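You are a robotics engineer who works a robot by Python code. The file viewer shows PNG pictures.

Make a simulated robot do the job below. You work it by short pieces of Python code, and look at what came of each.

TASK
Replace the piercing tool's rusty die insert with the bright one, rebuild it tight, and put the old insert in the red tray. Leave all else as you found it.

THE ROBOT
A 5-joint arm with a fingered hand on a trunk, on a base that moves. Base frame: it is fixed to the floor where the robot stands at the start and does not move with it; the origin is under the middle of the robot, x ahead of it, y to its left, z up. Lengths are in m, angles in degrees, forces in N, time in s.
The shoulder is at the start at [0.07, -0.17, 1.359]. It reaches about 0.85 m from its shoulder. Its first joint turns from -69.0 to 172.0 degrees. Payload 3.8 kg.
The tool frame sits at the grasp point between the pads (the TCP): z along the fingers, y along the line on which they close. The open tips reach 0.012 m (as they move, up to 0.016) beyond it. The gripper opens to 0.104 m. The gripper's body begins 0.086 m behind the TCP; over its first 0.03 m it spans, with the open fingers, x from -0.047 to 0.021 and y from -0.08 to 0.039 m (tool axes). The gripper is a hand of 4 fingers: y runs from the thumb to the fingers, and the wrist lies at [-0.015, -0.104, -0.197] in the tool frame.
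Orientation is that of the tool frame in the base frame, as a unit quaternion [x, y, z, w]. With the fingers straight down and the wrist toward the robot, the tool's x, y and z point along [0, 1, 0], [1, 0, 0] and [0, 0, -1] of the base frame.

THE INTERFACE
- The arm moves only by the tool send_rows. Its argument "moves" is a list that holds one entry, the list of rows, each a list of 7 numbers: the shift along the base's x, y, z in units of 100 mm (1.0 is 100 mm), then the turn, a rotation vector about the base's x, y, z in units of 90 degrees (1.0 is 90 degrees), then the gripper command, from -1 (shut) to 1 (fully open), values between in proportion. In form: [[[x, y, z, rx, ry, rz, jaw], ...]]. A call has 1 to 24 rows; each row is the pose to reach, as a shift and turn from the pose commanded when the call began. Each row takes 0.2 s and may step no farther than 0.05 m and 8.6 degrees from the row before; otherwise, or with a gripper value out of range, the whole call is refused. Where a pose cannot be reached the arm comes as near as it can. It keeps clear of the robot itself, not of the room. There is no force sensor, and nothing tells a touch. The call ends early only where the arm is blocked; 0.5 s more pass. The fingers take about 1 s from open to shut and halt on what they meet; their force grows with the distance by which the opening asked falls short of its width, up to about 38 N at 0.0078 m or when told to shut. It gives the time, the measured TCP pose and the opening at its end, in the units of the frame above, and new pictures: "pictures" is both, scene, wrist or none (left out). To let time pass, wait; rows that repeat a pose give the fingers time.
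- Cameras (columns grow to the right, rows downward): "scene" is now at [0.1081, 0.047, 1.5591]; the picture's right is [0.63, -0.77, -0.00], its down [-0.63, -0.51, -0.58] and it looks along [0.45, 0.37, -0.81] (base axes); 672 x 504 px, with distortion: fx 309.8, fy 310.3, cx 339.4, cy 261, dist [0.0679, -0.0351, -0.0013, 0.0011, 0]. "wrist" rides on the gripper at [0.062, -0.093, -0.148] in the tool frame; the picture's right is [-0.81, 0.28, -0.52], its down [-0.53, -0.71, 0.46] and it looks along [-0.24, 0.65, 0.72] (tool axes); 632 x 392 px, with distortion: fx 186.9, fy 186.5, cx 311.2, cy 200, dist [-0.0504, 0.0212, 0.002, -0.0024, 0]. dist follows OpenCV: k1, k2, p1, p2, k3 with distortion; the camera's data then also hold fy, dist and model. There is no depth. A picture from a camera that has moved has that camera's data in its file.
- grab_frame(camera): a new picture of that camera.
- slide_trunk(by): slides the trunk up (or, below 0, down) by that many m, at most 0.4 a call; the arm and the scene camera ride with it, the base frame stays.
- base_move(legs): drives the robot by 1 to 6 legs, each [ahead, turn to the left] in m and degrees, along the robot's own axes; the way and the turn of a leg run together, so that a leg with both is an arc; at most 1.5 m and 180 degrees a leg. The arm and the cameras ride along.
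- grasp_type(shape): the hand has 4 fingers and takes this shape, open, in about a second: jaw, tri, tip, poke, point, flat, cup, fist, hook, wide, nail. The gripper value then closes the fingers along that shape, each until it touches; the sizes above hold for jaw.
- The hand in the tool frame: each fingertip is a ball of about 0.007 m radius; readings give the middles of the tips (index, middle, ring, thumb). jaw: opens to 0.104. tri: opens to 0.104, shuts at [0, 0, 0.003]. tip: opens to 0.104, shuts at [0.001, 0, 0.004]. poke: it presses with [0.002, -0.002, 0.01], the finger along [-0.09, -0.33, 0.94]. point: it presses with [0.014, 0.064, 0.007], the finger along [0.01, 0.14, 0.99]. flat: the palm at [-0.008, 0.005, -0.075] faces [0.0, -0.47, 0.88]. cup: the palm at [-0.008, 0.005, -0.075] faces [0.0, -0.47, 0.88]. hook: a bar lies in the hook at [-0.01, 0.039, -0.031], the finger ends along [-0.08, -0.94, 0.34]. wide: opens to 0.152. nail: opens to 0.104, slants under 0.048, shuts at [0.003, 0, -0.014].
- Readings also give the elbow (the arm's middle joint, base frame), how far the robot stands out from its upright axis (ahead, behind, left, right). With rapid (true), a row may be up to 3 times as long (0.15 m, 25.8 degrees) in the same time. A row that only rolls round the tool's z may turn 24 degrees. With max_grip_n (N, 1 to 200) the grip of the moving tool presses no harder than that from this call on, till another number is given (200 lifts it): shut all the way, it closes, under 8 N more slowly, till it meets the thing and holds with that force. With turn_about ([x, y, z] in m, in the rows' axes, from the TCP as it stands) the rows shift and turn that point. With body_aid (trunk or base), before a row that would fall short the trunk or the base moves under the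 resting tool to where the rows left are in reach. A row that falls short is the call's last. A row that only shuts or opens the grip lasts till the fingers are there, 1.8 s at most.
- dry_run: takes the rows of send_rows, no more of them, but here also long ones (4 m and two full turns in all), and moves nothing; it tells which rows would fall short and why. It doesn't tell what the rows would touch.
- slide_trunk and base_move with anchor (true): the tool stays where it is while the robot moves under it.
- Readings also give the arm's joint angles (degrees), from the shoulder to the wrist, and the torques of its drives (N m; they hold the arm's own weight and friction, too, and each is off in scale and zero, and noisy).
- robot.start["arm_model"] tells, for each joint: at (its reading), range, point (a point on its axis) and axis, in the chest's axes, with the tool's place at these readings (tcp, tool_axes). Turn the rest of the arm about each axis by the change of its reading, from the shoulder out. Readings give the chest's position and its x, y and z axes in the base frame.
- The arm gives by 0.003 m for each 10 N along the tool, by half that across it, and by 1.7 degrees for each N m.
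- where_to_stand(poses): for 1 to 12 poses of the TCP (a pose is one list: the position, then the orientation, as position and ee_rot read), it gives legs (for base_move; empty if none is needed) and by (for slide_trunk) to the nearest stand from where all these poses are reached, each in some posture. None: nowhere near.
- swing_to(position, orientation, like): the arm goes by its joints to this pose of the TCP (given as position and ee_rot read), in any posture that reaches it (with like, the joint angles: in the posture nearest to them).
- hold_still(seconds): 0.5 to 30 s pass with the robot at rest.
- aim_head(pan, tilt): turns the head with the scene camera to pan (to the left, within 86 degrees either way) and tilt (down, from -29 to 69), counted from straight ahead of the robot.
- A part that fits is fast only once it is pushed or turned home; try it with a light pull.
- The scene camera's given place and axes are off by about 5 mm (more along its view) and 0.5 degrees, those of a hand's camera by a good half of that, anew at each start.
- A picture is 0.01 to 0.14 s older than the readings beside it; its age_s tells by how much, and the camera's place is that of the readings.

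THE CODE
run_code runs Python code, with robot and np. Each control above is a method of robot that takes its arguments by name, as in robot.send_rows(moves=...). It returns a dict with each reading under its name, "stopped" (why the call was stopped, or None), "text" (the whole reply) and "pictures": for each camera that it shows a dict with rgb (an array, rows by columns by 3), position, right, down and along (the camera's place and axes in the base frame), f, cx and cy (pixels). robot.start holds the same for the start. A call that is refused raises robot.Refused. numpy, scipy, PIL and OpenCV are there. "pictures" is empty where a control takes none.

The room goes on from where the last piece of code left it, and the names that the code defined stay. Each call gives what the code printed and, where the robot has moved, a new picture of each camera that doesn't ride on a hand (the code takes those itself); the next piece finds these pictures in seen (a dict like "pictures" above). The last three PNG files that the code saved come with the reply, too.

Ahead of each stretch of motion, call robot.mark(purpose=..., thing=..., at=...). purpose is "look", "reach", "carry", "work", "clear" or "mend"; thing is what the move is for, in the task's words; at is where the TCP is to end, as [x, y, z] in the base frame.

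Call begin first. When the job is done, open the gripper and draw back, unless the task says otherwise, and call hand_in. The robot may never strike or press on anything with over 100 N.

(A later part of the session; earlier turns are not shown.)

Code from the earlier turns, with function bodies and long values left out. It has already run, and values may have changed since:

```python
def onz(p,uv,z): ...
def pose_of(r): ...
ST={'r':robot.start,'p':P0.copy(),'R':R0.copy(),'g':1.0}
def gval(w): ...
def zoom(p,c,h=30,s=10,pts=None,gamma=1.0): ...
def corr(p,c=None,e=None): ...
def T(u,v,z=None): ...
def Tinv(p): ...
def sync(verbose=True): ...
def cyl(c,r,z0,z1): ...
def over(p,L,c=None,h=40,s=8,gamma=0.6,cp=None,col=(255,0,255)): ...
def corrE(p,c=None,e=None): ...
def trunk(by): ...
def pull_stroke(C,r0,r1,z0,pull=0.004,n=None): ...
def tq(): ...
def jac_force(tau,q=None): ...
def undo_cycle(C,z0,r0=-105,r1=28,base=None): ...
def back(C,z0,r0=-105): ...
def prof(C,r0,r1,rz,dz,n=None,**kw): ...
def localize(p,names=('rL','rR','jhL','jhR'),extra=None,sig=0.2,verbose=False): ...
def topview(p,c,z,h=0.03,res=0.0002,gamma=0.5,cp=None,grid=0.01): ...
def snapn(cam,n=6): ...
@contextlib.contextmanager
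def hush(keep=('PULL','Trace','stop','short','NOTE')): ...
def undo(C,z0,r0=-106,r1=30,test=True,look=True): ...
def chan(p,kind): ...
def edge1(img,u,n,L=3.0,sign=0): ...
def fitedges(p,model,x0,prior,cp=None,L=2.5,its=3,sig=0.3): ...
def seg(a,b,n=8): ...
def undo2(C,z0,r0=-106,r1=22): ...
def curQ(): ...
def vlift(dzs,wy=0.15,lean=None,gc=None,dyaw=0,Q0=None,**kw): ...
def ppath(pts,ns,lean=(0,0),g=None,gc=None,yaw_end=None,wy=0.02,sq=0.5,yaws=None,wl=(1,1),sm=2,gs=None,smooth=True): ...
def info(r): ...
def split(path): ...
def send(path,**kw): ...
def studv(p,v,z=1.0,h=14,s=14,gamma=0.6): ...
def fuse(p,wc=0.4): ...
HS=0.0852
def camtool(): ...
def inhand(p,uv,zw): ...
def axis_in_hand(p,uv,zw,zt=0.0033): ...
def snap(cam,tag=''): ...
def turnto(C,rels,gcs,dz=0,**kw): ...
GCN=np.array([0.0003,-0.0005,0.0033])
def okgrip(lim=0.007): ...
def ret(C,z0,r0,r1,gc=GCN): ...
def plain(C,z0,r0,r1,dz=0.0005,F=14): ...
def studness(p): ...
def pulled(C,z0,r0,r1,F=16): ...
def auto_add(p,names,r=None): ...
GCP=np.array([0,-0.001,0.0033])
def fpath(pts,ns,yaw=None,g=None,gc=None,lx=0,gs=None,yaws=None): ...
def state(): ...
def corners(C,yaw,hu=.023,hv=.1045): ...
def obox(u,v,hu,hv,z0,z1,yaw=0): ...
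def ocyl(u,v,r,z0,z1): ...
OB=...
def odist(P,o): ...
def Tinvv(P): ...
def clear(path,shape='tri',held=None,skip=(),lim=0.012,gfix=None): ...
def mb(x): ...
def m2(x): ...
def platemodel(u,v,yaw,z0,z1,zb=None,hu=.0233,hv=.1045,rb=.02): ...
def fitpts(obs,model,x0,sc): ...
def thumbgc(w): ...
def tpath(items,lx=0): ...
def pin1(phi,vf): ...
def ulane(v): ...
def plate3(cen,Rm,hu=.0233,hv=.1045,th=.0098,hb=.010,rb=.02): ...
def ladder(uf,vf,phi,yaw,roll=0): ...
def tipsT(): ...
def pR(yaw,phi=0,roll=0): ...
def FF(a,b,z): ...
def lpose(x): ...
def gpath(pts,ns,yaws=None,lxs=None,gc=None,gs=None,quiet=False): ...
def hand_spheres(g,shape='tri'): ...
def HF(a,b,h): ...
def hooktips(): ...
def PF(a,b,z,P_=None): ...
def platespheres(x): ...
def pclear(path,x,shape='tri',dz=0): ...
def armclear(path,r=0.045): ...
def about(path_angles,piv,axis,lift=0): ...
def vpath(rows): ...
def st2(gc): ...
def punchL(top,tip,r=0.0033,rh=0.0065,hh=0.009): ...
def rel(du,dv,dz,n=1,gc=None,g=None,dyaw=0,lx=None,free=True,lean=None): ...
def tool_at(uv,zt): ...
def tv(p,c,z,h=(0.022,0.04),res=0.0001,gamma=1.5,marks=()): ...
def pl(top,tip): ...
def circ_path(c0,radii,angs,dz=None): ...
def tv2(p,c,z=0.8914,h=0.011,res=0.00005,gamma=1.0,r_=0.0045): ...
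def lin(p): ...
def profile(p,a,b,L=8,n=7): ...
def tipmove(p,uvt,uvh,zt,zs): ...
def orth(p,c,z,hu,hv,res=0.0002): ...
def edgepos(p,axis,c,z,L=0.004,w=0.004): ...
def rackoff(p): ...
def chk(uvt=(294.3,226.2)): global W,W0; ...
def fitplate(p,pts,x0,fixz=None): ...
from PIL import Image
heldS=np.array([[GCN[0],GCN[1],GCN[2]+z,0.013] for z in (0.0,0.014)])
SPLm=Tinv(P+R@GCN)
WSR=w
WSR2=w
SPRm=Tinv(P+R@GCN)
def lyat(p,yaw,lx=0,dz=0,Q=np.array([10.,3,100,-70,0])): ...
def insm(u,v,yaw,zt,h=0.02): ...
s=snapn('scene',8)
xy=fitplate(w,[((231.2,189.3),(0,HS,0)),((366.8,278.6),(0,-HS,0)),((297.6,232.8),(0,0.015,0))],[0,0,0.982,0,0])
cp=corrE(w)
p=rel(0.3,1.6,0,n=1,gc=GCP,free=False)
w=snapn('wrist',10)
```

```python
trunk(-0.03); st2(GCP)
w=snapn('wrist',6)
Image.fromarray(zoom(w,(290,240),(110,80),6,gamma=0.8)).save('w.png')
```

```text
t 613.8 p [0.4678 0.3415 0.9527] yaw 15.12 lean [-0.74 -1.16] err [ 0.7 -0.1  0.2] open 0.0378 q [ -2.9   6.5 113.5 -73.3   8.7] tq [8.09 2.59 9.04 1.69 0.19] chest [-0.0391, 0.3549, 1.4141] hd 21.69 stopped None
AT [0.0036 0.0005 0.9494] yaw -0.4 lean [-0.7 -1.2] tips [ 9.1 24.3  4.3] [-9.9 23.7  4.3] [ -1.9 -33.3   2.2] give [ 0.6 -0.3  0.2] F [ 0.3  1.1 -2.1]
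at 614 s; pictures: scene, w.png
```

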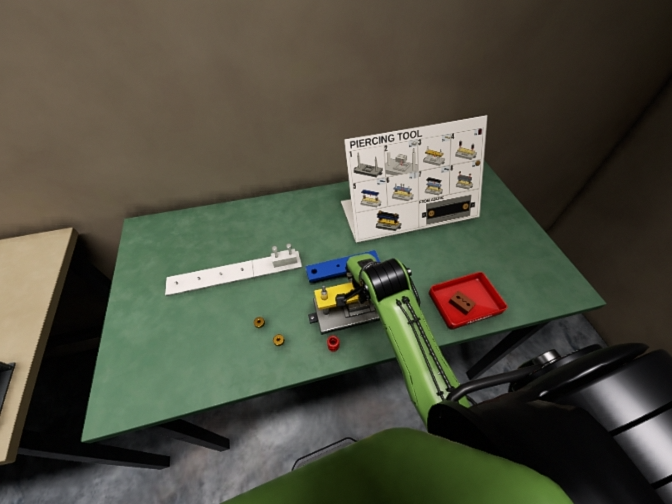

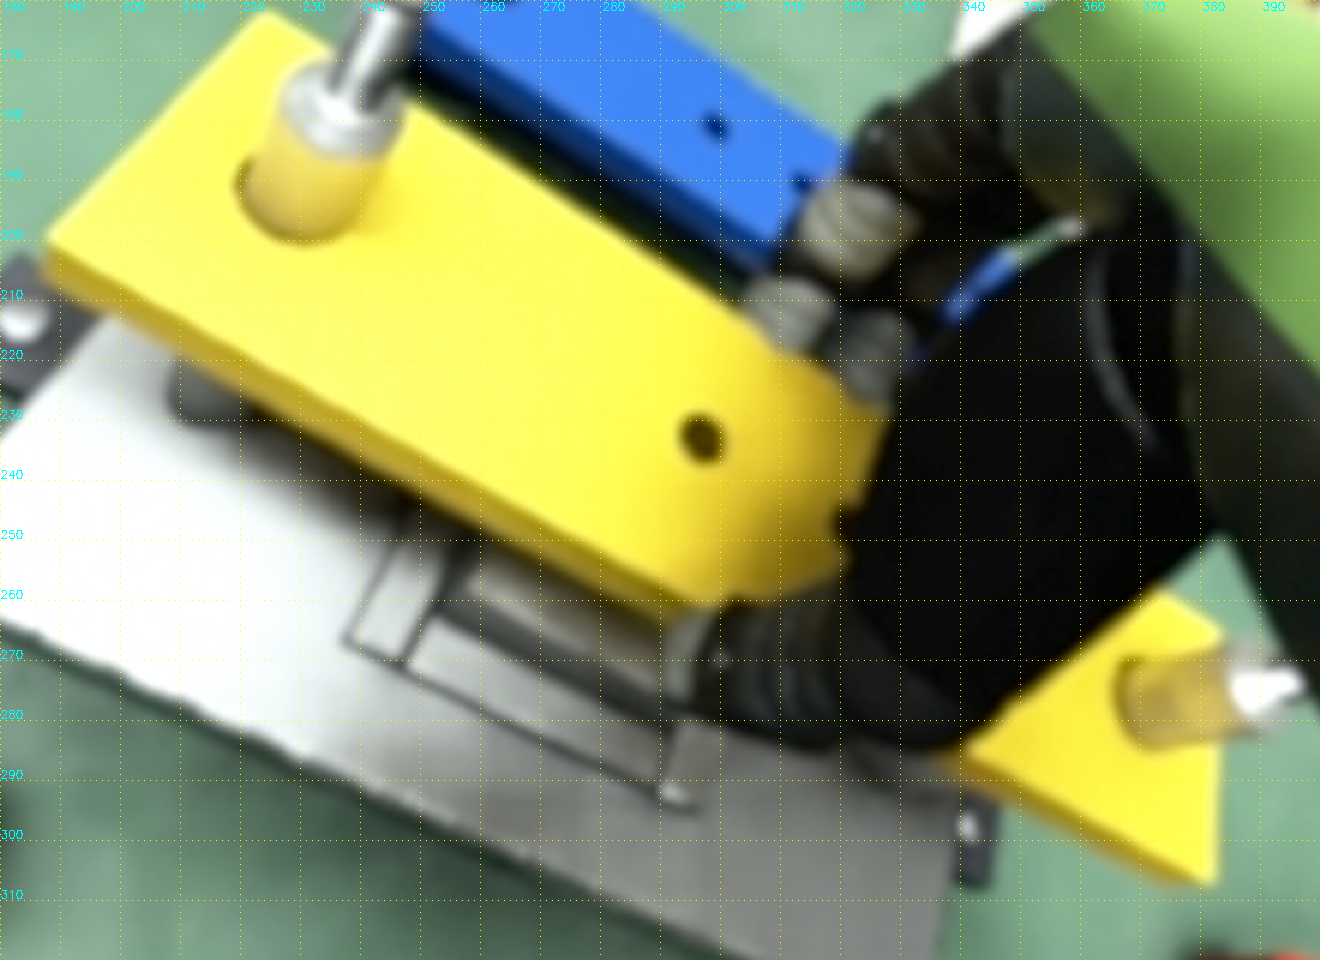

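```python
trunk(-0.051); st2(GCP)
w=snapn('wrist',8); WY9=w
Image.fromarray(over(w,platemodel(0,0,0,0.895,0.906,hu=0.024),c=(290,240),h=(110,80),s=6,gamma=0.8)).save('w.png')
```

```text
t 615.0 p [0.4674 0.3412 0.9046] yaw 15.12 lean [-1.   -1.11] err [ 0.3 -0.4  3.1] open 0.0379 q [ -2.7   6.5 114.1 -73.9   8.7] tq [6.2  1.85 6.42 1.19 0.18] chest [-0.0412, 0.3531, 1.364] hd 21.68 stopped None
AT [0.0031 0.0003 0.9013] yaw -0.4 lean [-1.  -1.1] tips [ 7.7 23.6  4.6] [-9.9 23.7  4.3] [ -1.9 -33.3   2.2] give [ 0.2 -0.4  3.1] F [ 1.4  2.7 -9.5]
at 615 s; pictures: scene, w.png
```

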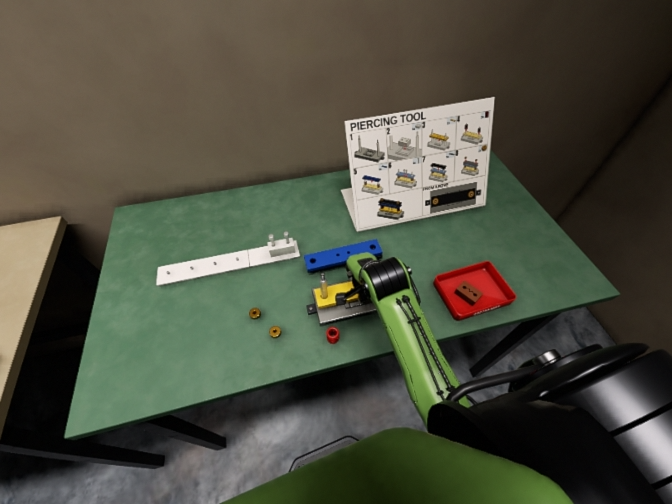

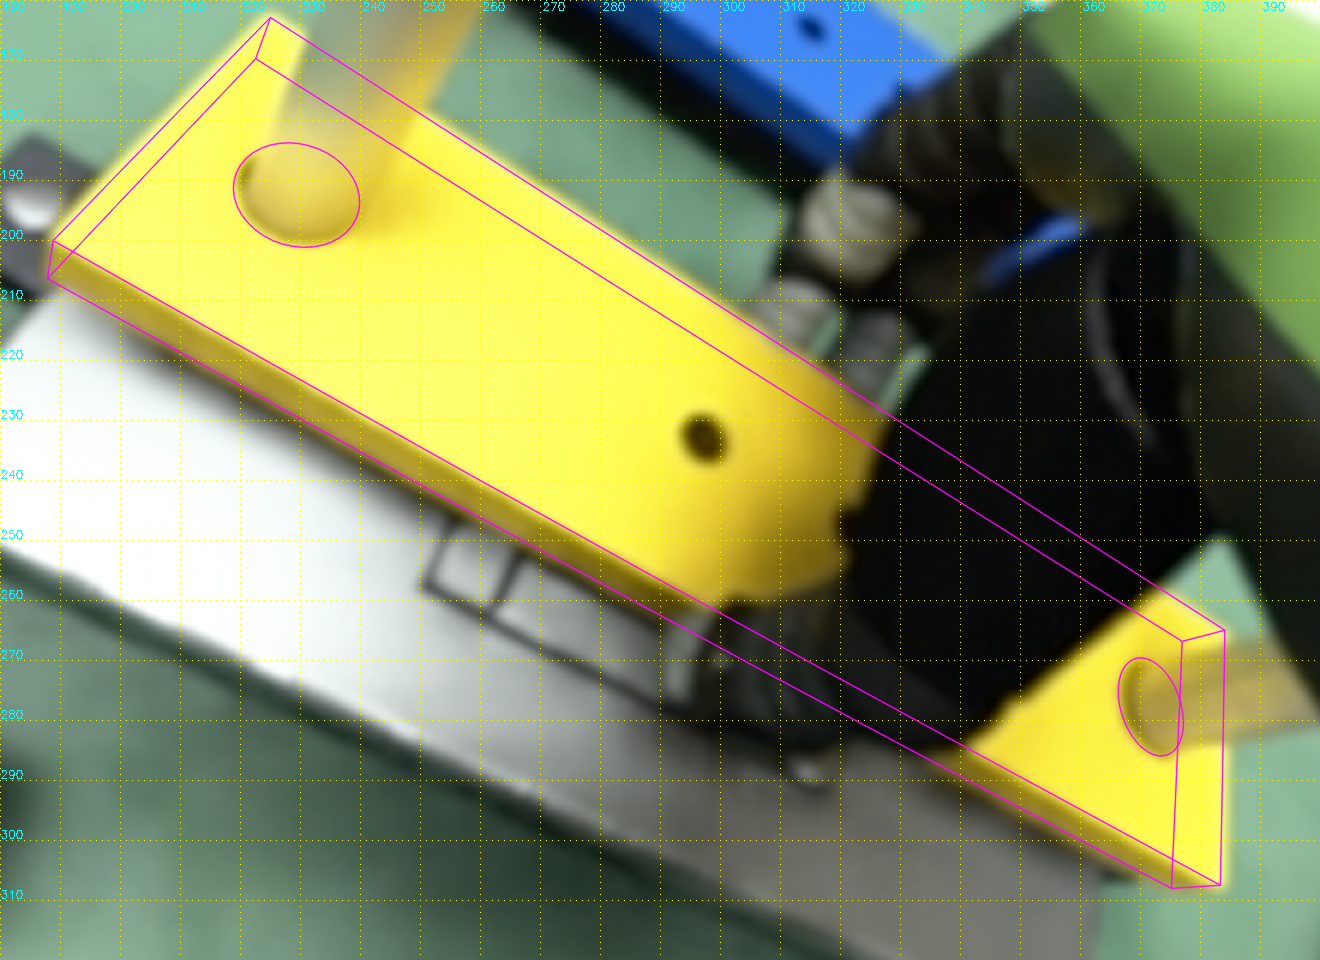

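```python
sync()
OB['yellow']=('b',0,0,0.024,0.1045,0.895,0.906,0); OB['black']=('b',0.1275,0.005,0.025,0.106,0.85,0.888,0)
a=ST['p']+ST['R']@GCP
path=gpath([a+[0,0,0.028],T(-0.04,-0.012,0.945),T(-0.075,-0.05,0.94),T(-0.086,-0.08,0.925),T(-0.0865,-0.085,0.905)],[1,2,2,1,1],yaws=[-1,-5,-11,-17.5,-18],lxs=[-1,-0.5,0,0,0],gc=GCP,gs=[gval(0.06),gval(0.056),gval(0.048),gval(0.044),gval(0.044)])
clear(path,lim=0.016)
robot.mark(purpose="clear",thing="yellow plate",at=list(map(float,a+[0,0,0.028])))
send([(ST['p']+[0,0,0.002],ST['R'],gval(0.06))]*2)
robot.mark(purpose="reach",thing="right spring",at=list(map(float,T(-0.086,-0.085,0.8816))))
send(path); t0=tq(); st2(GCN); sync()
w=snapn('wrist',6)
Image.fromarray(over(w,cyl(T(SPRm[0],SPRm[1]),0.013,0.8535,0.8905),c=(300,240),h=(50,40),s=10,gamma=0.8)).save('w.png')
```

```text
sync shift [ 0.6  0.3 -0.4] spread [0.4 0.9 0.8] meas-cmd [-0.3 -0.6  3.4] rot [0.05 0.02 0.06]
yaw [ -1.   -3.   -5.   -8.  -11.  -17.5 -18. ] lx [-1.  -0.8 -0.5 -0.3 -0.  -0.  -0. ] ly [-1.2 -0.7 -0.3 -0.9 -1.5 -0.9 -0.1] q [-20.  24. 127. -75.  39.]
clearances mm: {'yellow/thumb': (np.float64(3.0), 0), 'yellow/finger': (np.float64(11.5), 0), 'sprR/thumb': (np.float64(13.7), 6), 'sprR/finger': (np.float64(14.7), 6), 'pilR/finger': (np.float64(14.8), 4), 'new/thumb': (np.float64(15.3), 0)}
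t 616.5 p [0.466  0.341  0.9034] yaw 15.12 lean [-0.91 -1.18] err [-1.7 -0.8  0.2] open 0.0598 q [ -2.7   6.5 113.6 -73.6   8.7] tq [5.78 3.74 6.26 0.68 0.04] chest [-0.0414, 0.3534, 1.3639] hd 21.69 stopped None
t 618.4 p [0.4032 0.237  0.9101] yaw -2.27 lean [-0.08  0.08] err [-0.8  2.3  1.8] open 0.0436 q [-20.2  23.6 127.5 -75.   38.7] tq [2.04 7.04 5.86 0.56 0.1 ] chest [-0.0406, 0.3568, 1.3635] hd 21.69 stopped None
AT [-0.086  -0.0824  0.9068] yaw -17.8 lean [-0.1  0.1] tips [ 8.8 29.8  4.2] [-9.2 29.8  4.1] [  0.4 -29.8   2.8] give [-0.1  2.4  1.8] F [0. 0. 0.]
sync shift [-0.7 -0.4 -0.1] spread [0.5 0.6 0.1] meas-cmd [-0.   2.7  1.9] rot [ 0.17 -0.09  0.23]
at 618 s; pictures: scene, w.png
```

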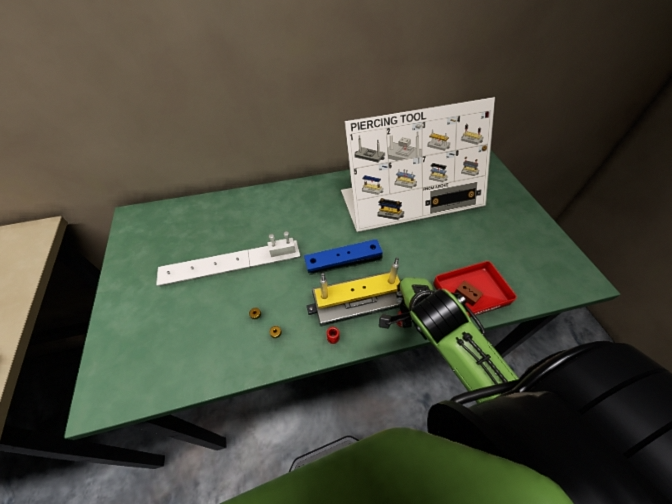

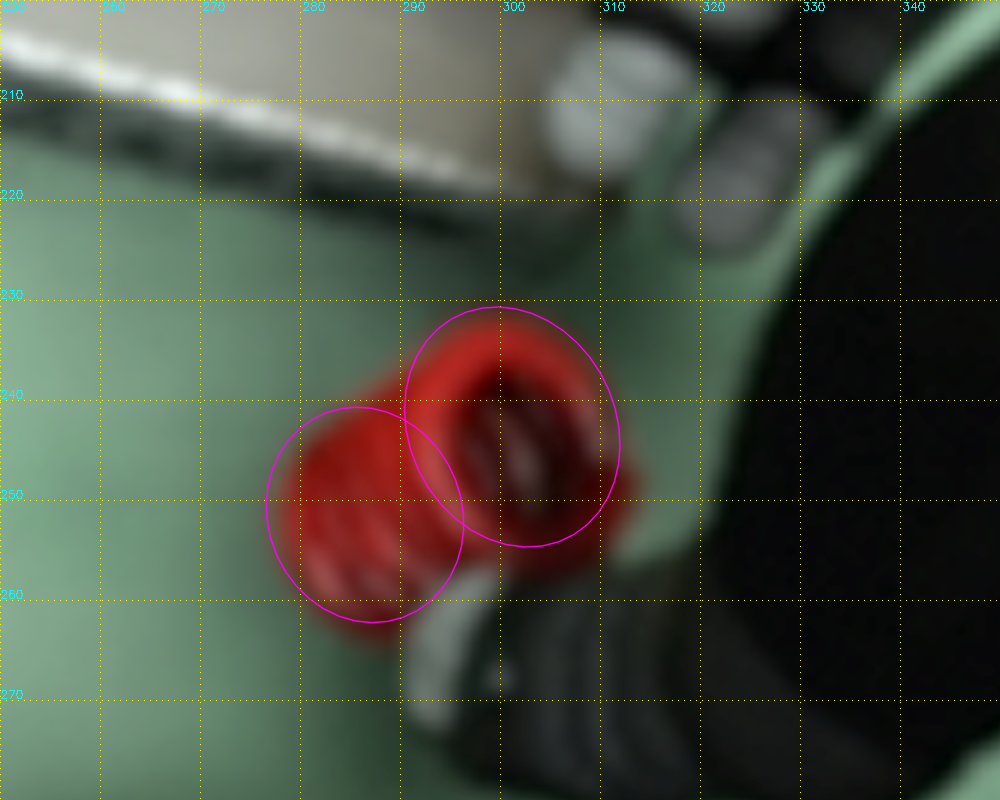

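```python
c=Tinv(onz(corr(w),(302,244.8),0.8905)); print(c)
P,R=pose_of(ST['r']); m=Tinv(P+R@GCN)
p=rel((c[0]+0.001-m[0])*1e3,(c[1]-m[1])*1e3,(0.882-m[2])*1e3,n=2,gc=GCN,g=gval(0.038),lean=(0,0))
send(p); t0=tq(); st2(GCN)
P,R=pose_of(ST['r']); m=Tinv(P+R@GCN)
if np.hypot(m[0]-c[0]-0.001,m[1]-c[1])<0.0025:
    send([(ST['p'],ST['R'],-1.)]*2,max_grip_n=10); st2(GCN)
w=snapn('wrist',6)
Image.fromarray(over(w,cyl(T(c[0],c[1]),0.013,0.8535,0.8905),c=(305,240),h=(50,40),s=10,gamma=0.8)).save('w.png')
```

```text
[-0.0885 -0.0855  0.8905]
yaw -16.6 lean [0. 0.] q [-21.  23. 123. -69.  38.]
t 619.1 p [0.4041 0.2333 0.8816] yaw -0.81 lean [ 0.16 -0.  ] err [ 1.4  2.3 -1.8] open 0.0381 q [-20.9  22.7 122.6 -69.2  36.9] tq [1.79 6.74 6.33 0.68 0.03] chest [-0.0402, 0.3546, 1.3648] hd 21.69 stopped None
AT [-0.0862 -0.0863  0.8783] yaw -16.3 lean [ 0.2 -0. ] tips [ 9.1 24.9  3.9] [-8.5 25.8  2.6] [ -0.1 -25.9   2.9] give [ 2.   1.9 -1.8] F [0. 0. 0.]
t 620.8 p [0.4045 0.2333 0.8821] yaw -0.81 lean [0.08 0.08] err [ 1.8  2.3 -1.3] open 0.0215 q [-20.9  22.7 122.7 -69.2  37. ] tq [1.8  7.04 6.28 0.65 0.12] chest [-0.04, 0.3547, 1.3647] hd 21.69 stopped None
AT [-0.0858 -0.0864  0.8788] yaw -16.3 lean [0.1 0.1] tips [ 8.9 16.   4. ] [-9.6 18.1  3.9] [  0.3 -18.8   2.8] give [ 2.4  1.7 -1.3] F [ 0.2  0.2 -0.2]
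at 621 s; pictures: scene, w.png
```

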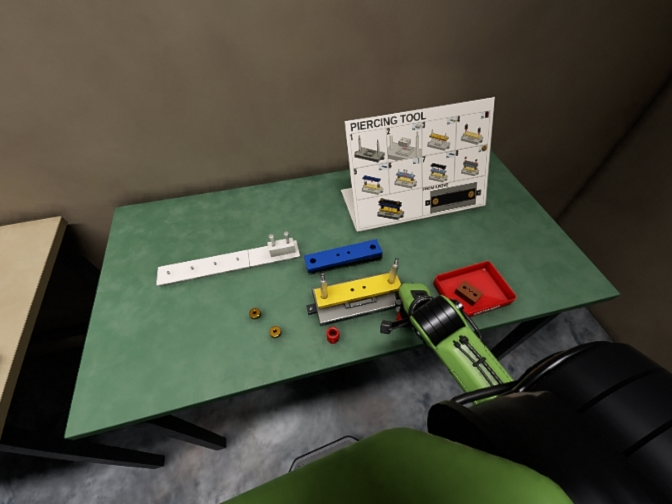

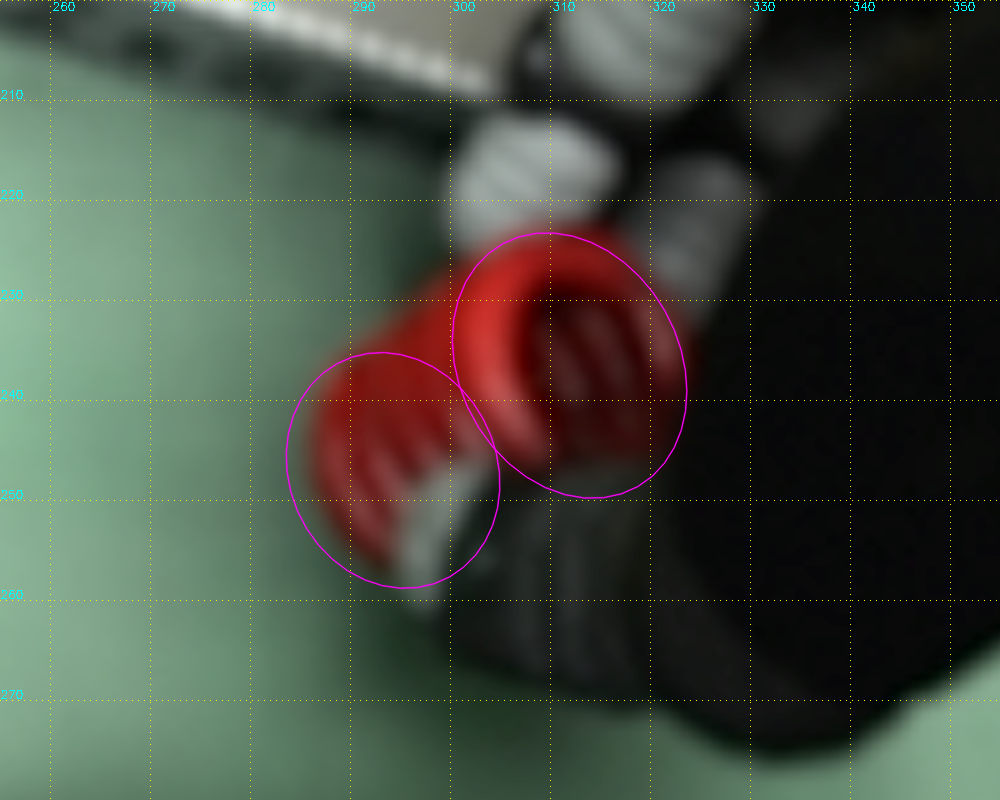

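```python
OB.pop('sprR')
robot.mark(purpose="carry",thing="right spring",at=list(map(float,T(0,-HS,0.933))))
trunk(0.118); sync()
r=ppath([T(-0.07,-0.085,1.03),T(-0.035,-0.085,1.044),T(-0.004,-0.0855,1.044),T(0,-0.0857,1.035)],[1,1,2,1],lean=(0,0),gc=GCN); info(r)
clear(r['path'],held=heldS,gfix=gval(0.024),lim=0.02)
send(r['path']); t0=tq(); st2(GCN); sync()
w=snapn('wrist',8); WSR3=w
P,R=pose_of(ST['r']); c=P+R@GCN
L=cyl(c,0.013,c[2]-0.0253,c[2]+0.0117)+cyl(T(0,-HS),0.004,0.98,1.0)+cyl(T(0,-HS),0.008,0.906,0.976)
Image.fromarray(np.hstack([over(w,L,c=(295,245),h=(40,35),s=10,gamma=0.8),zoom(WSR2,(295,245),(40,35),10,gamma=0.8)])).save('w.png')
```

```text
t 622.7 p [0.4035 0.233  1.0004] yaw -0.97 lean [0.08 0.08] err [ 0.8  2.  -1. ] open 0.0214 q [-20.9  22.8 122.7 -69.2  37. ] tq [1.53 7.33 6.13 0.56 0.12] chest [-0.0416, 0.3551, 1.4811] hd 21.69 stopped None
sync shift [1.2 2.  0.2] spread [0.5 0.9 0.2] meas-cmd [-0.4  0.  -1.2] rot [0.08 0.08 0.08]
yaw [-16. -19. -21. -22. -22. -21.] 
lean [0.1 0.3 0.4 0.  0.2 0. ] end [ 0.03 -0.  ] [ -3.  20. 116. -80.  34.] rot 2.5 step 0.038
clearances mm: {'studR/HELD': (np.float64(5.0), 4)}
t 624.2 p [0.4886 0.2567 1.0375] yaw -5.43 lean [ 0.15 -0.17] err [ 1.6 -0.1 -0.8] open 0.0203 q [ -3.   19.6 115.  -80.   33.7] tq [5.69 7.25 5.95 0.8  0.07] chest [-0.0419, 0.3551, 1.4811] hd 21.69 stopped None
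AT [ 0.0015 -0.0863  1.0342] yaw -20.9 lean [ 0.2 -0.2] tips [ 8.9 16.   4. ] [-9.6 18.1  3.9] [  0.9 -18.8   2.7] give [ 1.5 -0.6 -0.8] F [0. 0. 0.]
sync shift [-0.2  0.4 -0.1] spread [0.1 0.4 0.2] meas-cmd [ 1.8 -0.5 -0.7] rot [-0.16  0.14  0.08]
at 624 s; pictures: scene, w.png
```

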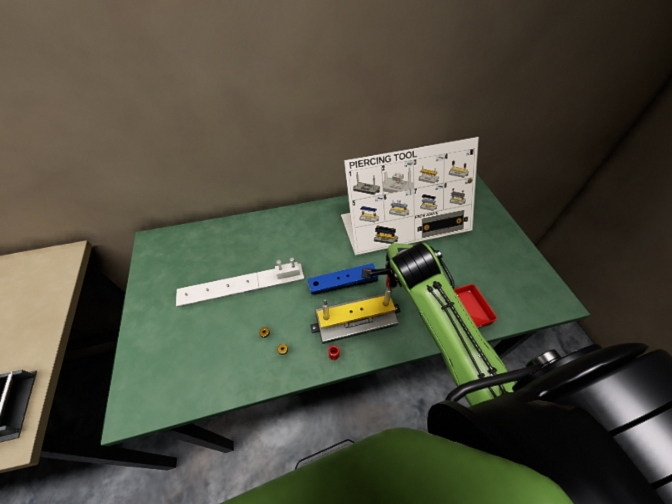

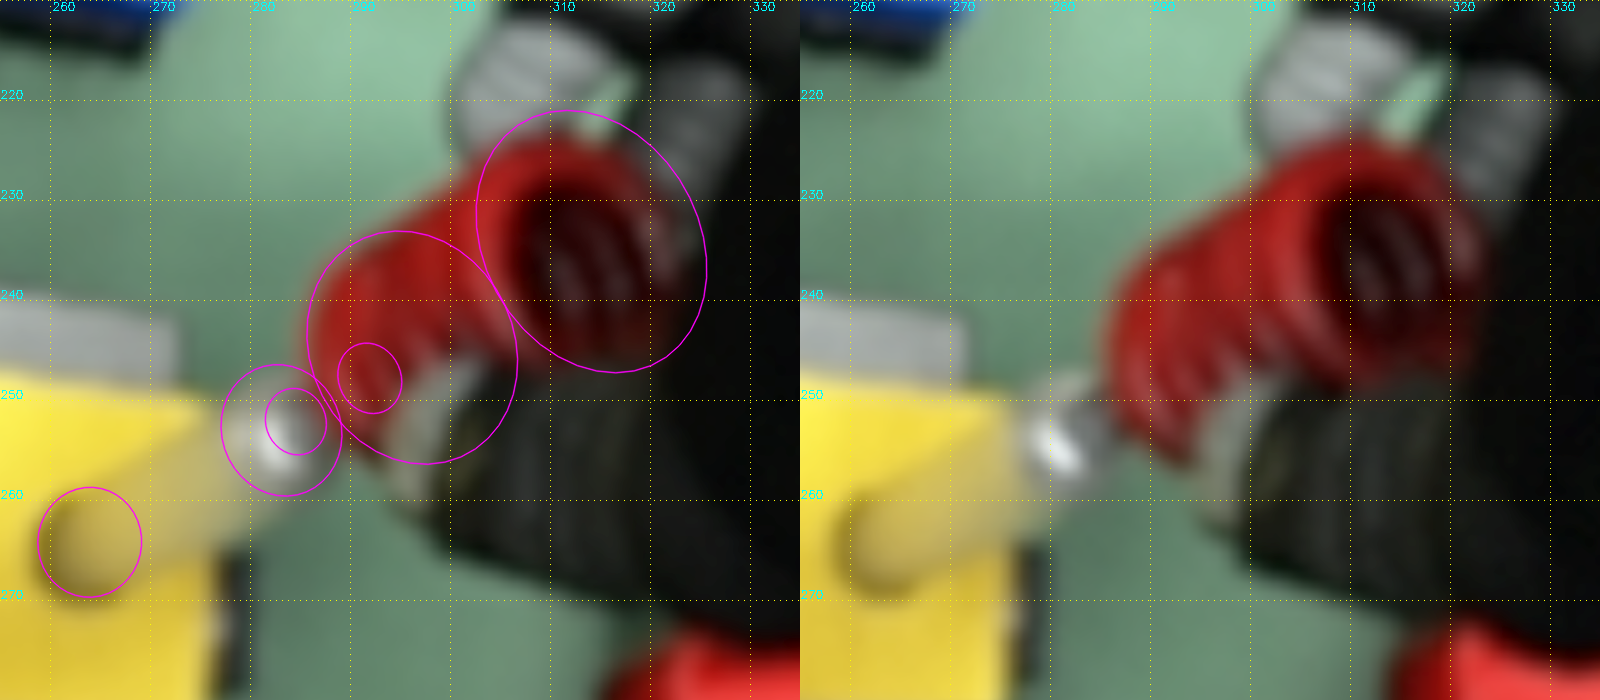

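```python
p=rel(-2.0,0.4,-18,n=2,gc=GCN)
send(p); t0=tq(); st2(GCN)
w=snapn('wrist',8)
P,R=pose_of(ST['r']); c=P+R@GCN
L=cyl(c,0.013,c[2]-0.0253,c[2]+0.0117)+cyl(T(0,-HS),0.004,0.98,1.0)+cyl(T(0,-HS),0.008,0.906,0.976)
Image.fromarray(over(w,L,c=(295,245),h=(40,35),s=12,gamma=0.8)).save('w.png')
```

```text
yaw -19.6 lean [ 0. -0.] q [ -5.  19. 113. -76.  33.]
t 625.0 p [0.4846 0.2572 1.0192] yaw -4.30 lean [ 0.32 -0.01] err [-0.2  0.1 -1. ] open 0.0203 q [ -4.5  19.1 113.  -76.2  33. ] tq [4.71 6.51 6.39 0.75 0.12] chest [-0.0416, 0.3552, 1.4811] hd 21.69 stopped None
AT [-0.0022 -0.0847  1.0159] yaw -19.8 lean [ 0.3 -0. ] tips [ 8.9 16.   4. ] [-9.6 18.1  3.9] [  0.9 -18.8   2.7] give [-0.2  0.1 -1. ] F [0. 0. 0.]
at 625 s; pictures: scene, w.png
```

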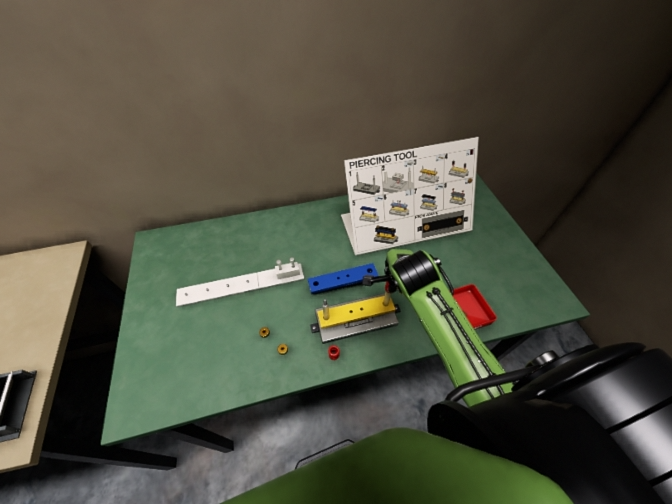

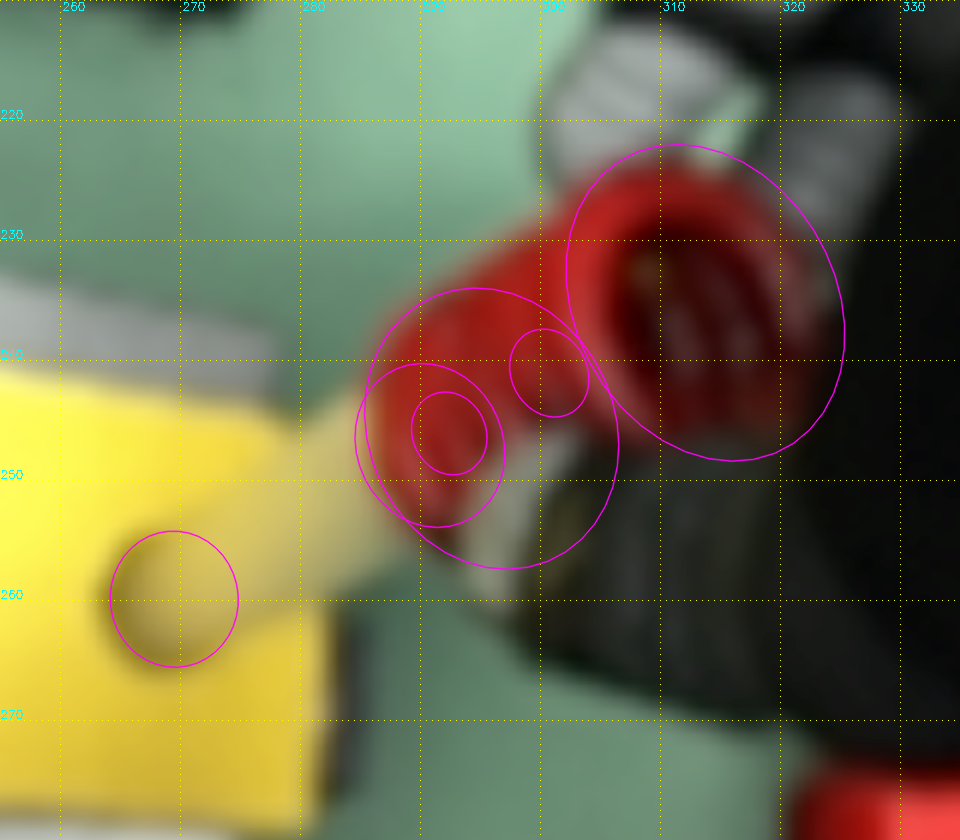

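```python
p=rel(0.7,-0.7,-7,n=1,gc=GCN)
send(p); t0=tq(); st2(GCN)
trunk(-0.014); st2(GCN)
w=snapn('wrist',8)
P,R=pose_of(ST['r']); c=P+R@GCN
L=cyl(c,0.013,c[2]-0.0253,c[2]+0.0117)+cyl(T(0,-HS),0.004,0.98,1.0)+cyl(T(0,-HS),0.008,0.906,0.976)
Image.fromarray(over(w,L,c=(295,245),h=(40,35),s=12,gamma=0.8)).save('w.png')
```

```text
yaw -19.3 lean [ 0. -0.] q [ -5.  19. 112. -74.  33.]
t 625.6 p [0.4854 0.2557 1.0134] yaw -3.81 lean [ 0.16 -0.01] err [-0.3 -0.9  0.2] open 0.0203 q [ -4.6  19.  111.9 -74.8  32.6] tq [5.16 5.91 5.76 0.73 0.13] chest [-0.0415, 0.3552, 1.4811] hd 21.69 stopped None
AT [-0.0018 -0.0864  1.0101] yaw -19.3 lean [ 0.2 -0. ] tips [ 8.9 16.   4. ] [-9.6 18.1  3.9] [  0.9 -18.8   2.7] give [-0.5 -0.8  0.2] F [0. 0. 0.]
t 626.5 p [0.4857 0.2562 0.9993] yaw -3.81 lean [0.08 0.08] err [ 0.  -0.4  0.1] open 0.0202 q [ -4.7  19.  111.8 -74.5  32.6] tq [ 5.31  7.71  5.79  0.73 -0.02] chest [-0.0413, 0.3555, 1.4687] hd 21.70 stopped None
AT [-0.0014 -0.086   0.996 ] yaw -19.3 lean [0.1 0.1] tips [ 8.9 16.   4. ] [-9.6 18.1  3.9] [  0.9 -18.8   2.7] give [-0.1 -0.4  0.1] F [ 1.1 -3.8  1.5]
at 627 s; pictures: scene, w.png
```

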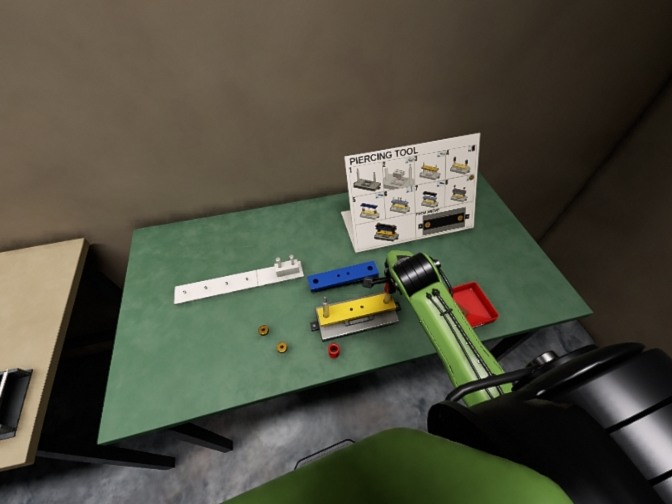

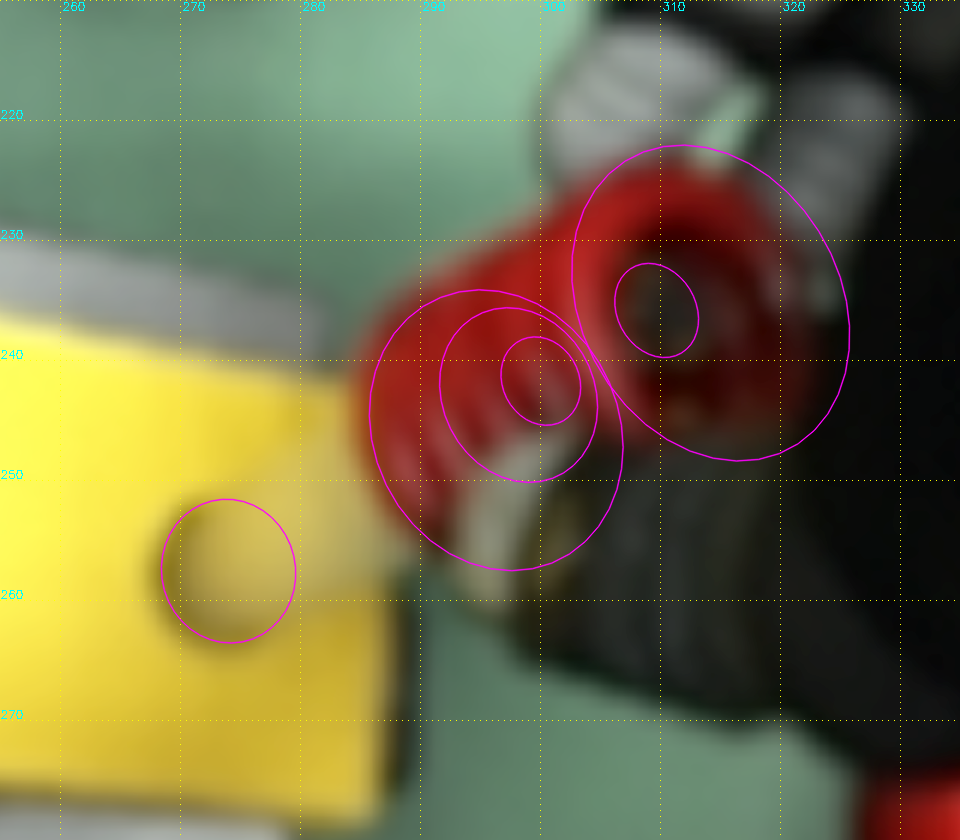

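```python
trunk(-0.02); st2(GCN)
F=jac_force(tq()-t0)
if F[2]>-4:
    trunk(-0.042); st2(GCN)
w=snapn('wrist',8)
L=cyl(T(0,-HS),0.013,0.906,0.943)
Image.fromarray(np.hstack([over(w,L,c=(305,240),h=(40,35),s=10,gamma=0.8),over(WSR,L,c=(305,240),h=(40,35),s=10,gamma=0.8)])).save('w.png')
```

```text
t 627.4 p [0.4865 0.2564 0.9803] yaw -3.81 lean [0. 0.] err [ 0.8 -0.2  1.1] open 0.0202 q [ -4.7  19.  111.9 -74.6  32.7] tq [ 5.04  8.34  5.06  0.35 -0.02] chest [-0.0398, 0.3551, 1.4494] hd 21.70 stopped None
AT [-0.0006 -0.086   0.977 ] yaw -19.3 lean [0. 0.] tips [ 8.9 16.   4. ] [-9.6 18.1  3.9] [  0.9 -18.8   2.7] give [ 0.8 -0.4  1.1] F [ 1.2 -5.4  0.4]
t 628.5 p [0.4859 0.2582 0.9391] yaw -3.81 lean [0. 0.] err [0.2 1.6 1.9] open 0.0207 q [ -4.6  19.  112.  -74.7  32.6] tq [ 3.91  7.49  4.14  0.35 -0.05] chest [-0.0416, 0.3567, 1.4069] hd 21.69 stopped None
AT [-0.0007 -0.0841  0.9358] yaw -19.3 lean [0. 0.] tips [ 8.9 16.   4. ] [-9.5 17.8  2.6] [  0.9 -18.8   2.7] give [0.7 1.5 1.9] F [ 1.8 -4.2 -3. ]
at 628 s; pictures: scene, w.png
```

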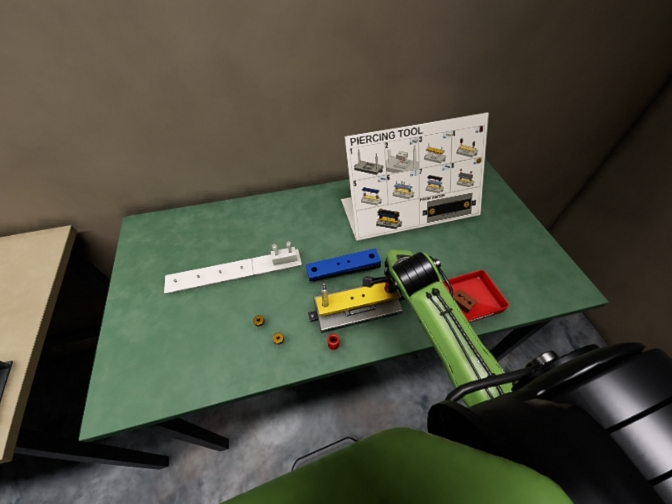

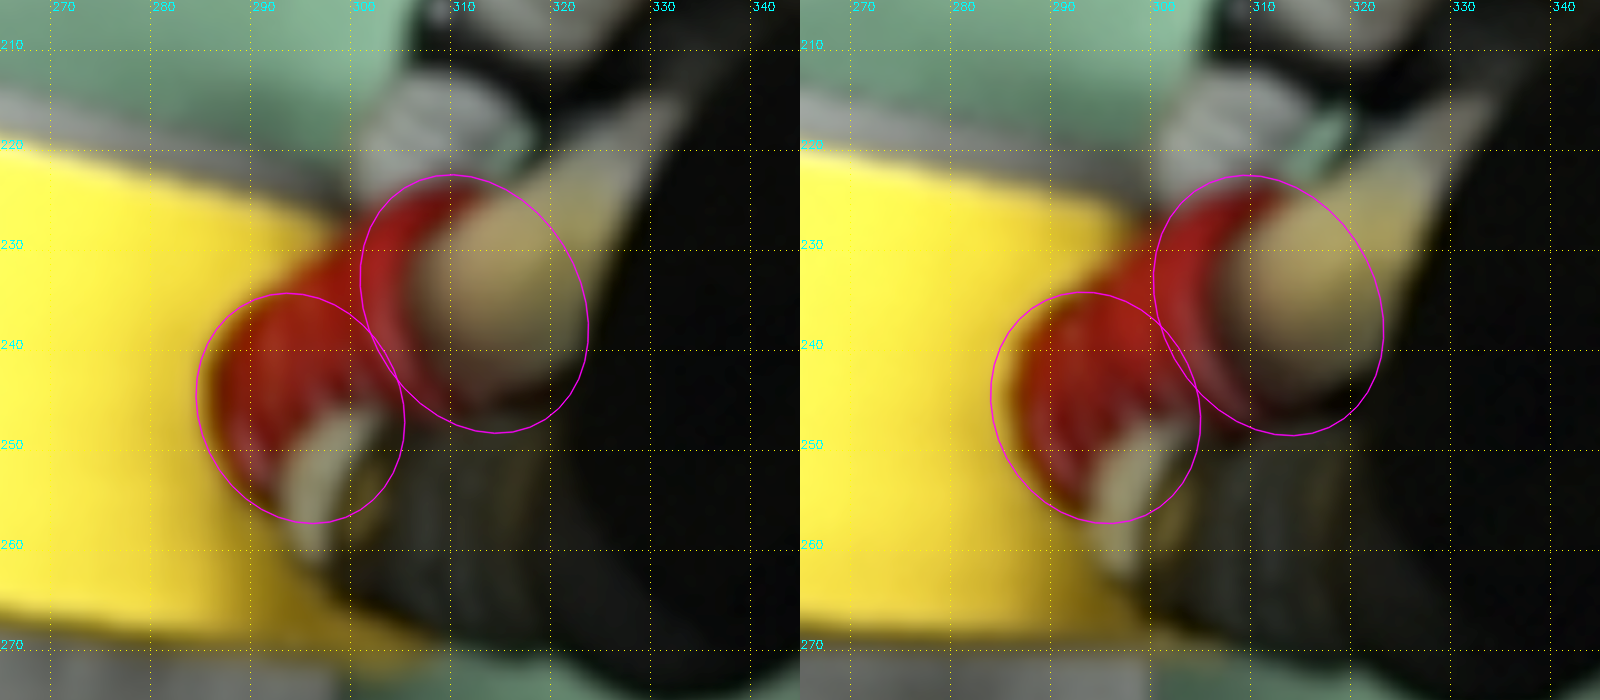

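```python
sync(); OB['sprR']=('c',0,-HS,0.0135,0.9,0.945)
a=ST['p']+ST['R']@GCN; g44=gval(0.044)
r=ppath([T(0,-HS,0.98),T(-0.002,-HS+0.002,1.02),T(-0.025,-0.07,1.03),T(-0.07,0.0,1.0),T(-0.086,0.07,0.95),T(-0.087,0.0856,0.905)],[1,1,1,3,3,2],lean=(0,0),gc=GCN,gs=[g44]*11); info(r)
clear(r['path'],lim=0.016)
```

```text
sync shift [ 0.1 -0.2 -0.3] spread [0.2 0.2 0.2] meas-cmd [0.1 1.8 2.2] rot [-0.   -0.03 -0.03]
yaw [-19. -22. -24. -21. -16.  -9.  -3.   3.   8.  12.  14.  15.] 
lean [0.  0.1 0.6 0.4 0.1 0.1 0.1 0.1 0.1 0.4 0.  0. ] end [ 0.01 -0.03] [-17.  -8. 119. -66. -13.] rot 6.5 step 0.046
clearances mm: {'sprR/thumb': (np.float64(12.6), 0), 'sprR/finger': (np.float64(13.0), 0), 'pilR/thumb': (np.float64(13.5), 0), 'sprL/thumb': (np.float64(14.0), 10), 'sprL/finger': (np.float64(14.5), 10), 'pilR/finger': (np.float64(15.2), 0), 'studR/finger': (np.float64(15.7), 3)}
at 628 s; pictures: scene
```

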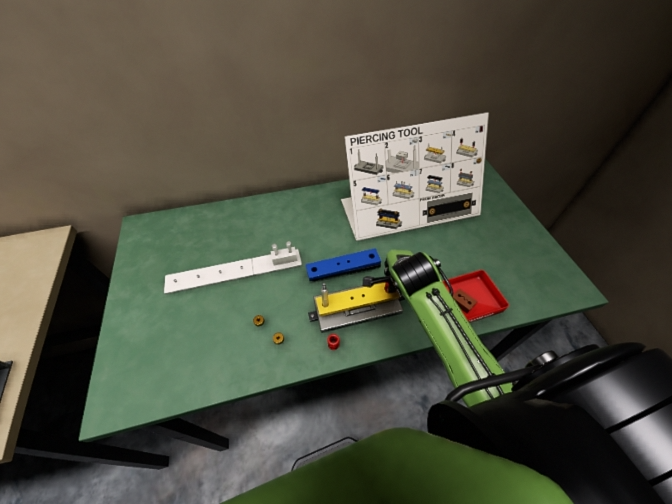

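```python
r=ppath([T(0,-HS,0.995),T(-0.001,-HS+0.001,1.022),T(-0.022,-0.072,1.034),T(-0.07,0.0,1.0),T(-0.086,0.07,0.95),T(-0.087,0.0856,0.905)],[2,1,1,3,3,2],lean=(0,0),gc=GCN,gs=[g44]*12)
robot.mark(purpose="clear",thing="right spring",at=list(map(float,T(0,-HS,1.02))))
send([(ST['p']+[0,0,0.001],ST['R'],gval(0.044))]*2)
robot.mark(purpose="reach",thing="left spring",at=list(map(float,T(-0.0866,0.0856,0.8816))))
send(r['path']); t0=tq(); st2(GCN); sync()
w=snapn('wrist',6)
Image.fromarray(over(w,cyl(T(SPLm[0],SPLm[1]),0.013,0.8535,0.8905),c=(300,240),h=(50,40),s=10,gamma=0.8)).save('w.png')
```

```text
t 629.4 p [0.4874 0.2565 0.9396] yaw -3.81 lean [ 0.08 -0.08] err [1.6 0.1 1.7] open 0.0353 q [ -4.6  19.1 112.  -74.9  32.7] tq [4.33 6.6  5.62 0.68 0.04] chest [-0.0409, 0.3553, 1.407] hd 21.67 stopped None
t 632.3 p [0.3577 0.399  0.9084] yaw 30.00 lean [0.06 0.1 ] err [0.2 0.  0.1] open 0.0442 q [-16.6  -8.3 118.7 -65.6 -13.3] tq [ 2.02 -1.37  7.22  0.74  0.07] chest [-0.0411, 0.3557, 1.407] hd 21.69 stopped None
AT [-0.0868  0.0856  0.9051] yaw 14.5 lean [0.1 0.1] tips [ 8.8 29.7  4.4] [-8.6 29.2  4.7] [ -0.3 -29.8   2.7] give [ 0.2 -0.   0.1] F [0. 0. 0.]
sync shift [-0.3 -0.3  0.4] spread [0.4 0.5 0.6] meas-cmd [ 0.5  0.3 -0.3] rot [ 0.08  0.11 -0.07]
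at 632 s; pictures: scene, w.png
```

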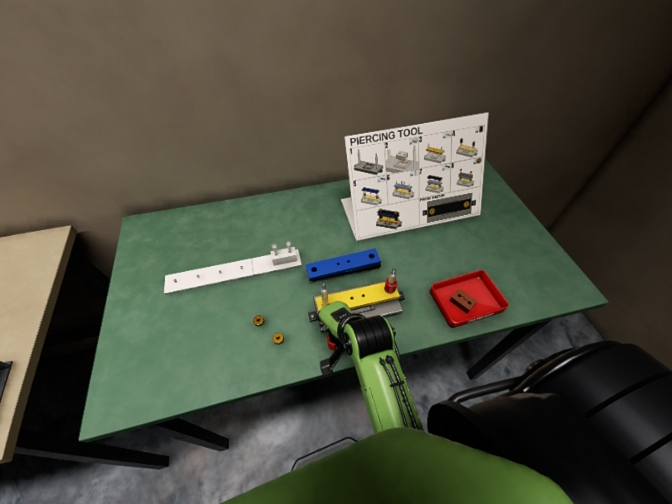

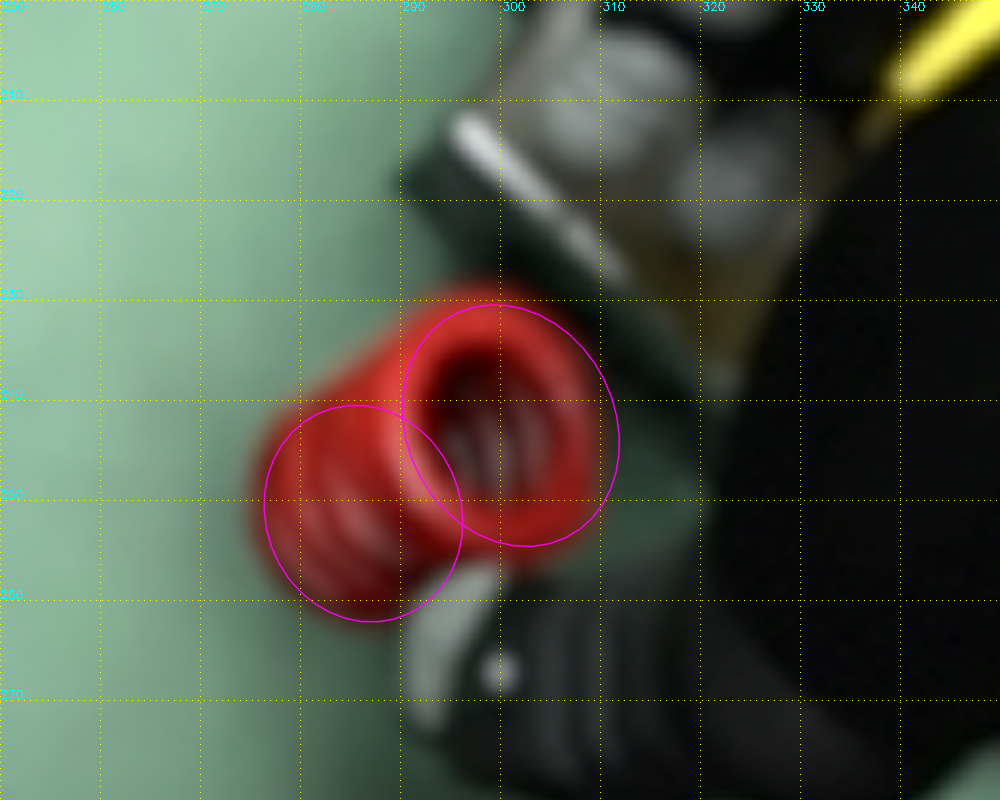

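```python
c=Tinv(onz(corr(w),(299.2,242.5),0.8905)); print(c)
P,R=pose_of(ST['r']); m=Tinv(P+R@GCN)
p=rel((c[0]+0.0005-m[0])*1e3,(c[1]-m[1])*1e3,(0.8825-m[2])*1e3,n=2,gc=GCN,g=gval(0.038),lean=(0,0))
send(p); t0=tq(); st2(GCN)
P,R=pose_of(ST['r']); m=Tinv(P+R@GCN)
if np.hypot(m[0]-c[0]-0.0005,m[1]-c[1])<0.0025:
    send([(ST['p'],ST['R'],-1.)]*2,max_grip_n=10); st2(GCN)
w=snapn('wrist',6)
Image.fromarray(over(w,cyl(T(c[0],c[1]),0.013,0.8535,0.8905),c=(305,240),h=(50,40),s=10,gamma=0.8)).save('w.png')
```

```text
[-0.0886  0.0873  0.8905]
yaw 14.3 lean [ 0. -0.] q [-17.  -8. 115. -61. -13.]
t 633.1 p [0.3562 0.4006 0.8878] yaw 29.84 lean [ 0.04 -0.16] err [0.8 0.6 1.7] open 0.0347 q [-17.2  -8.2 114.9 -61.3 -13.2] tq [ 2.17 -0.3   6.05  0.81  0.18] chest [-0.0409, 0.3555, 1.407] hd 21.69 stopped None
AT [-0.0878  0.0875  0.8845] yaw 14.3 lean [ 0.  -0.2] tips [ 8.8 25.1  3.7] [-9.4 26.4  3.9] [  0.5 -25.2   2.9] give [0.9 0.4 1.7] F [0. 0. 0.]
t 634.6 p [0.3563 0.4005 0.8878] yaw 29.84 lean [ 0.04 -0.16] err [0.9 0.5 1.7] open 0.0215 q [-17.2  -8.2 114.9 -61.3 -13.2] tq [ 2.13 -1.04  6.44  0.71  0.13] chest [-0.0409, 0.3555, 1.407] hd 21.69 stopped None
AT [-0.0877  0.0874  0.8845] yaw 14.3 lean [ 0.  -0.2] tips [ 9.2 18.   5.1] [-8.3 18.7  4.2] [ -0.4 -18.6   3.5] give [1.  0.3 1.7] F [-1.4 -0.   1.7]
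at 635 s; pictures: scene, w.png
```

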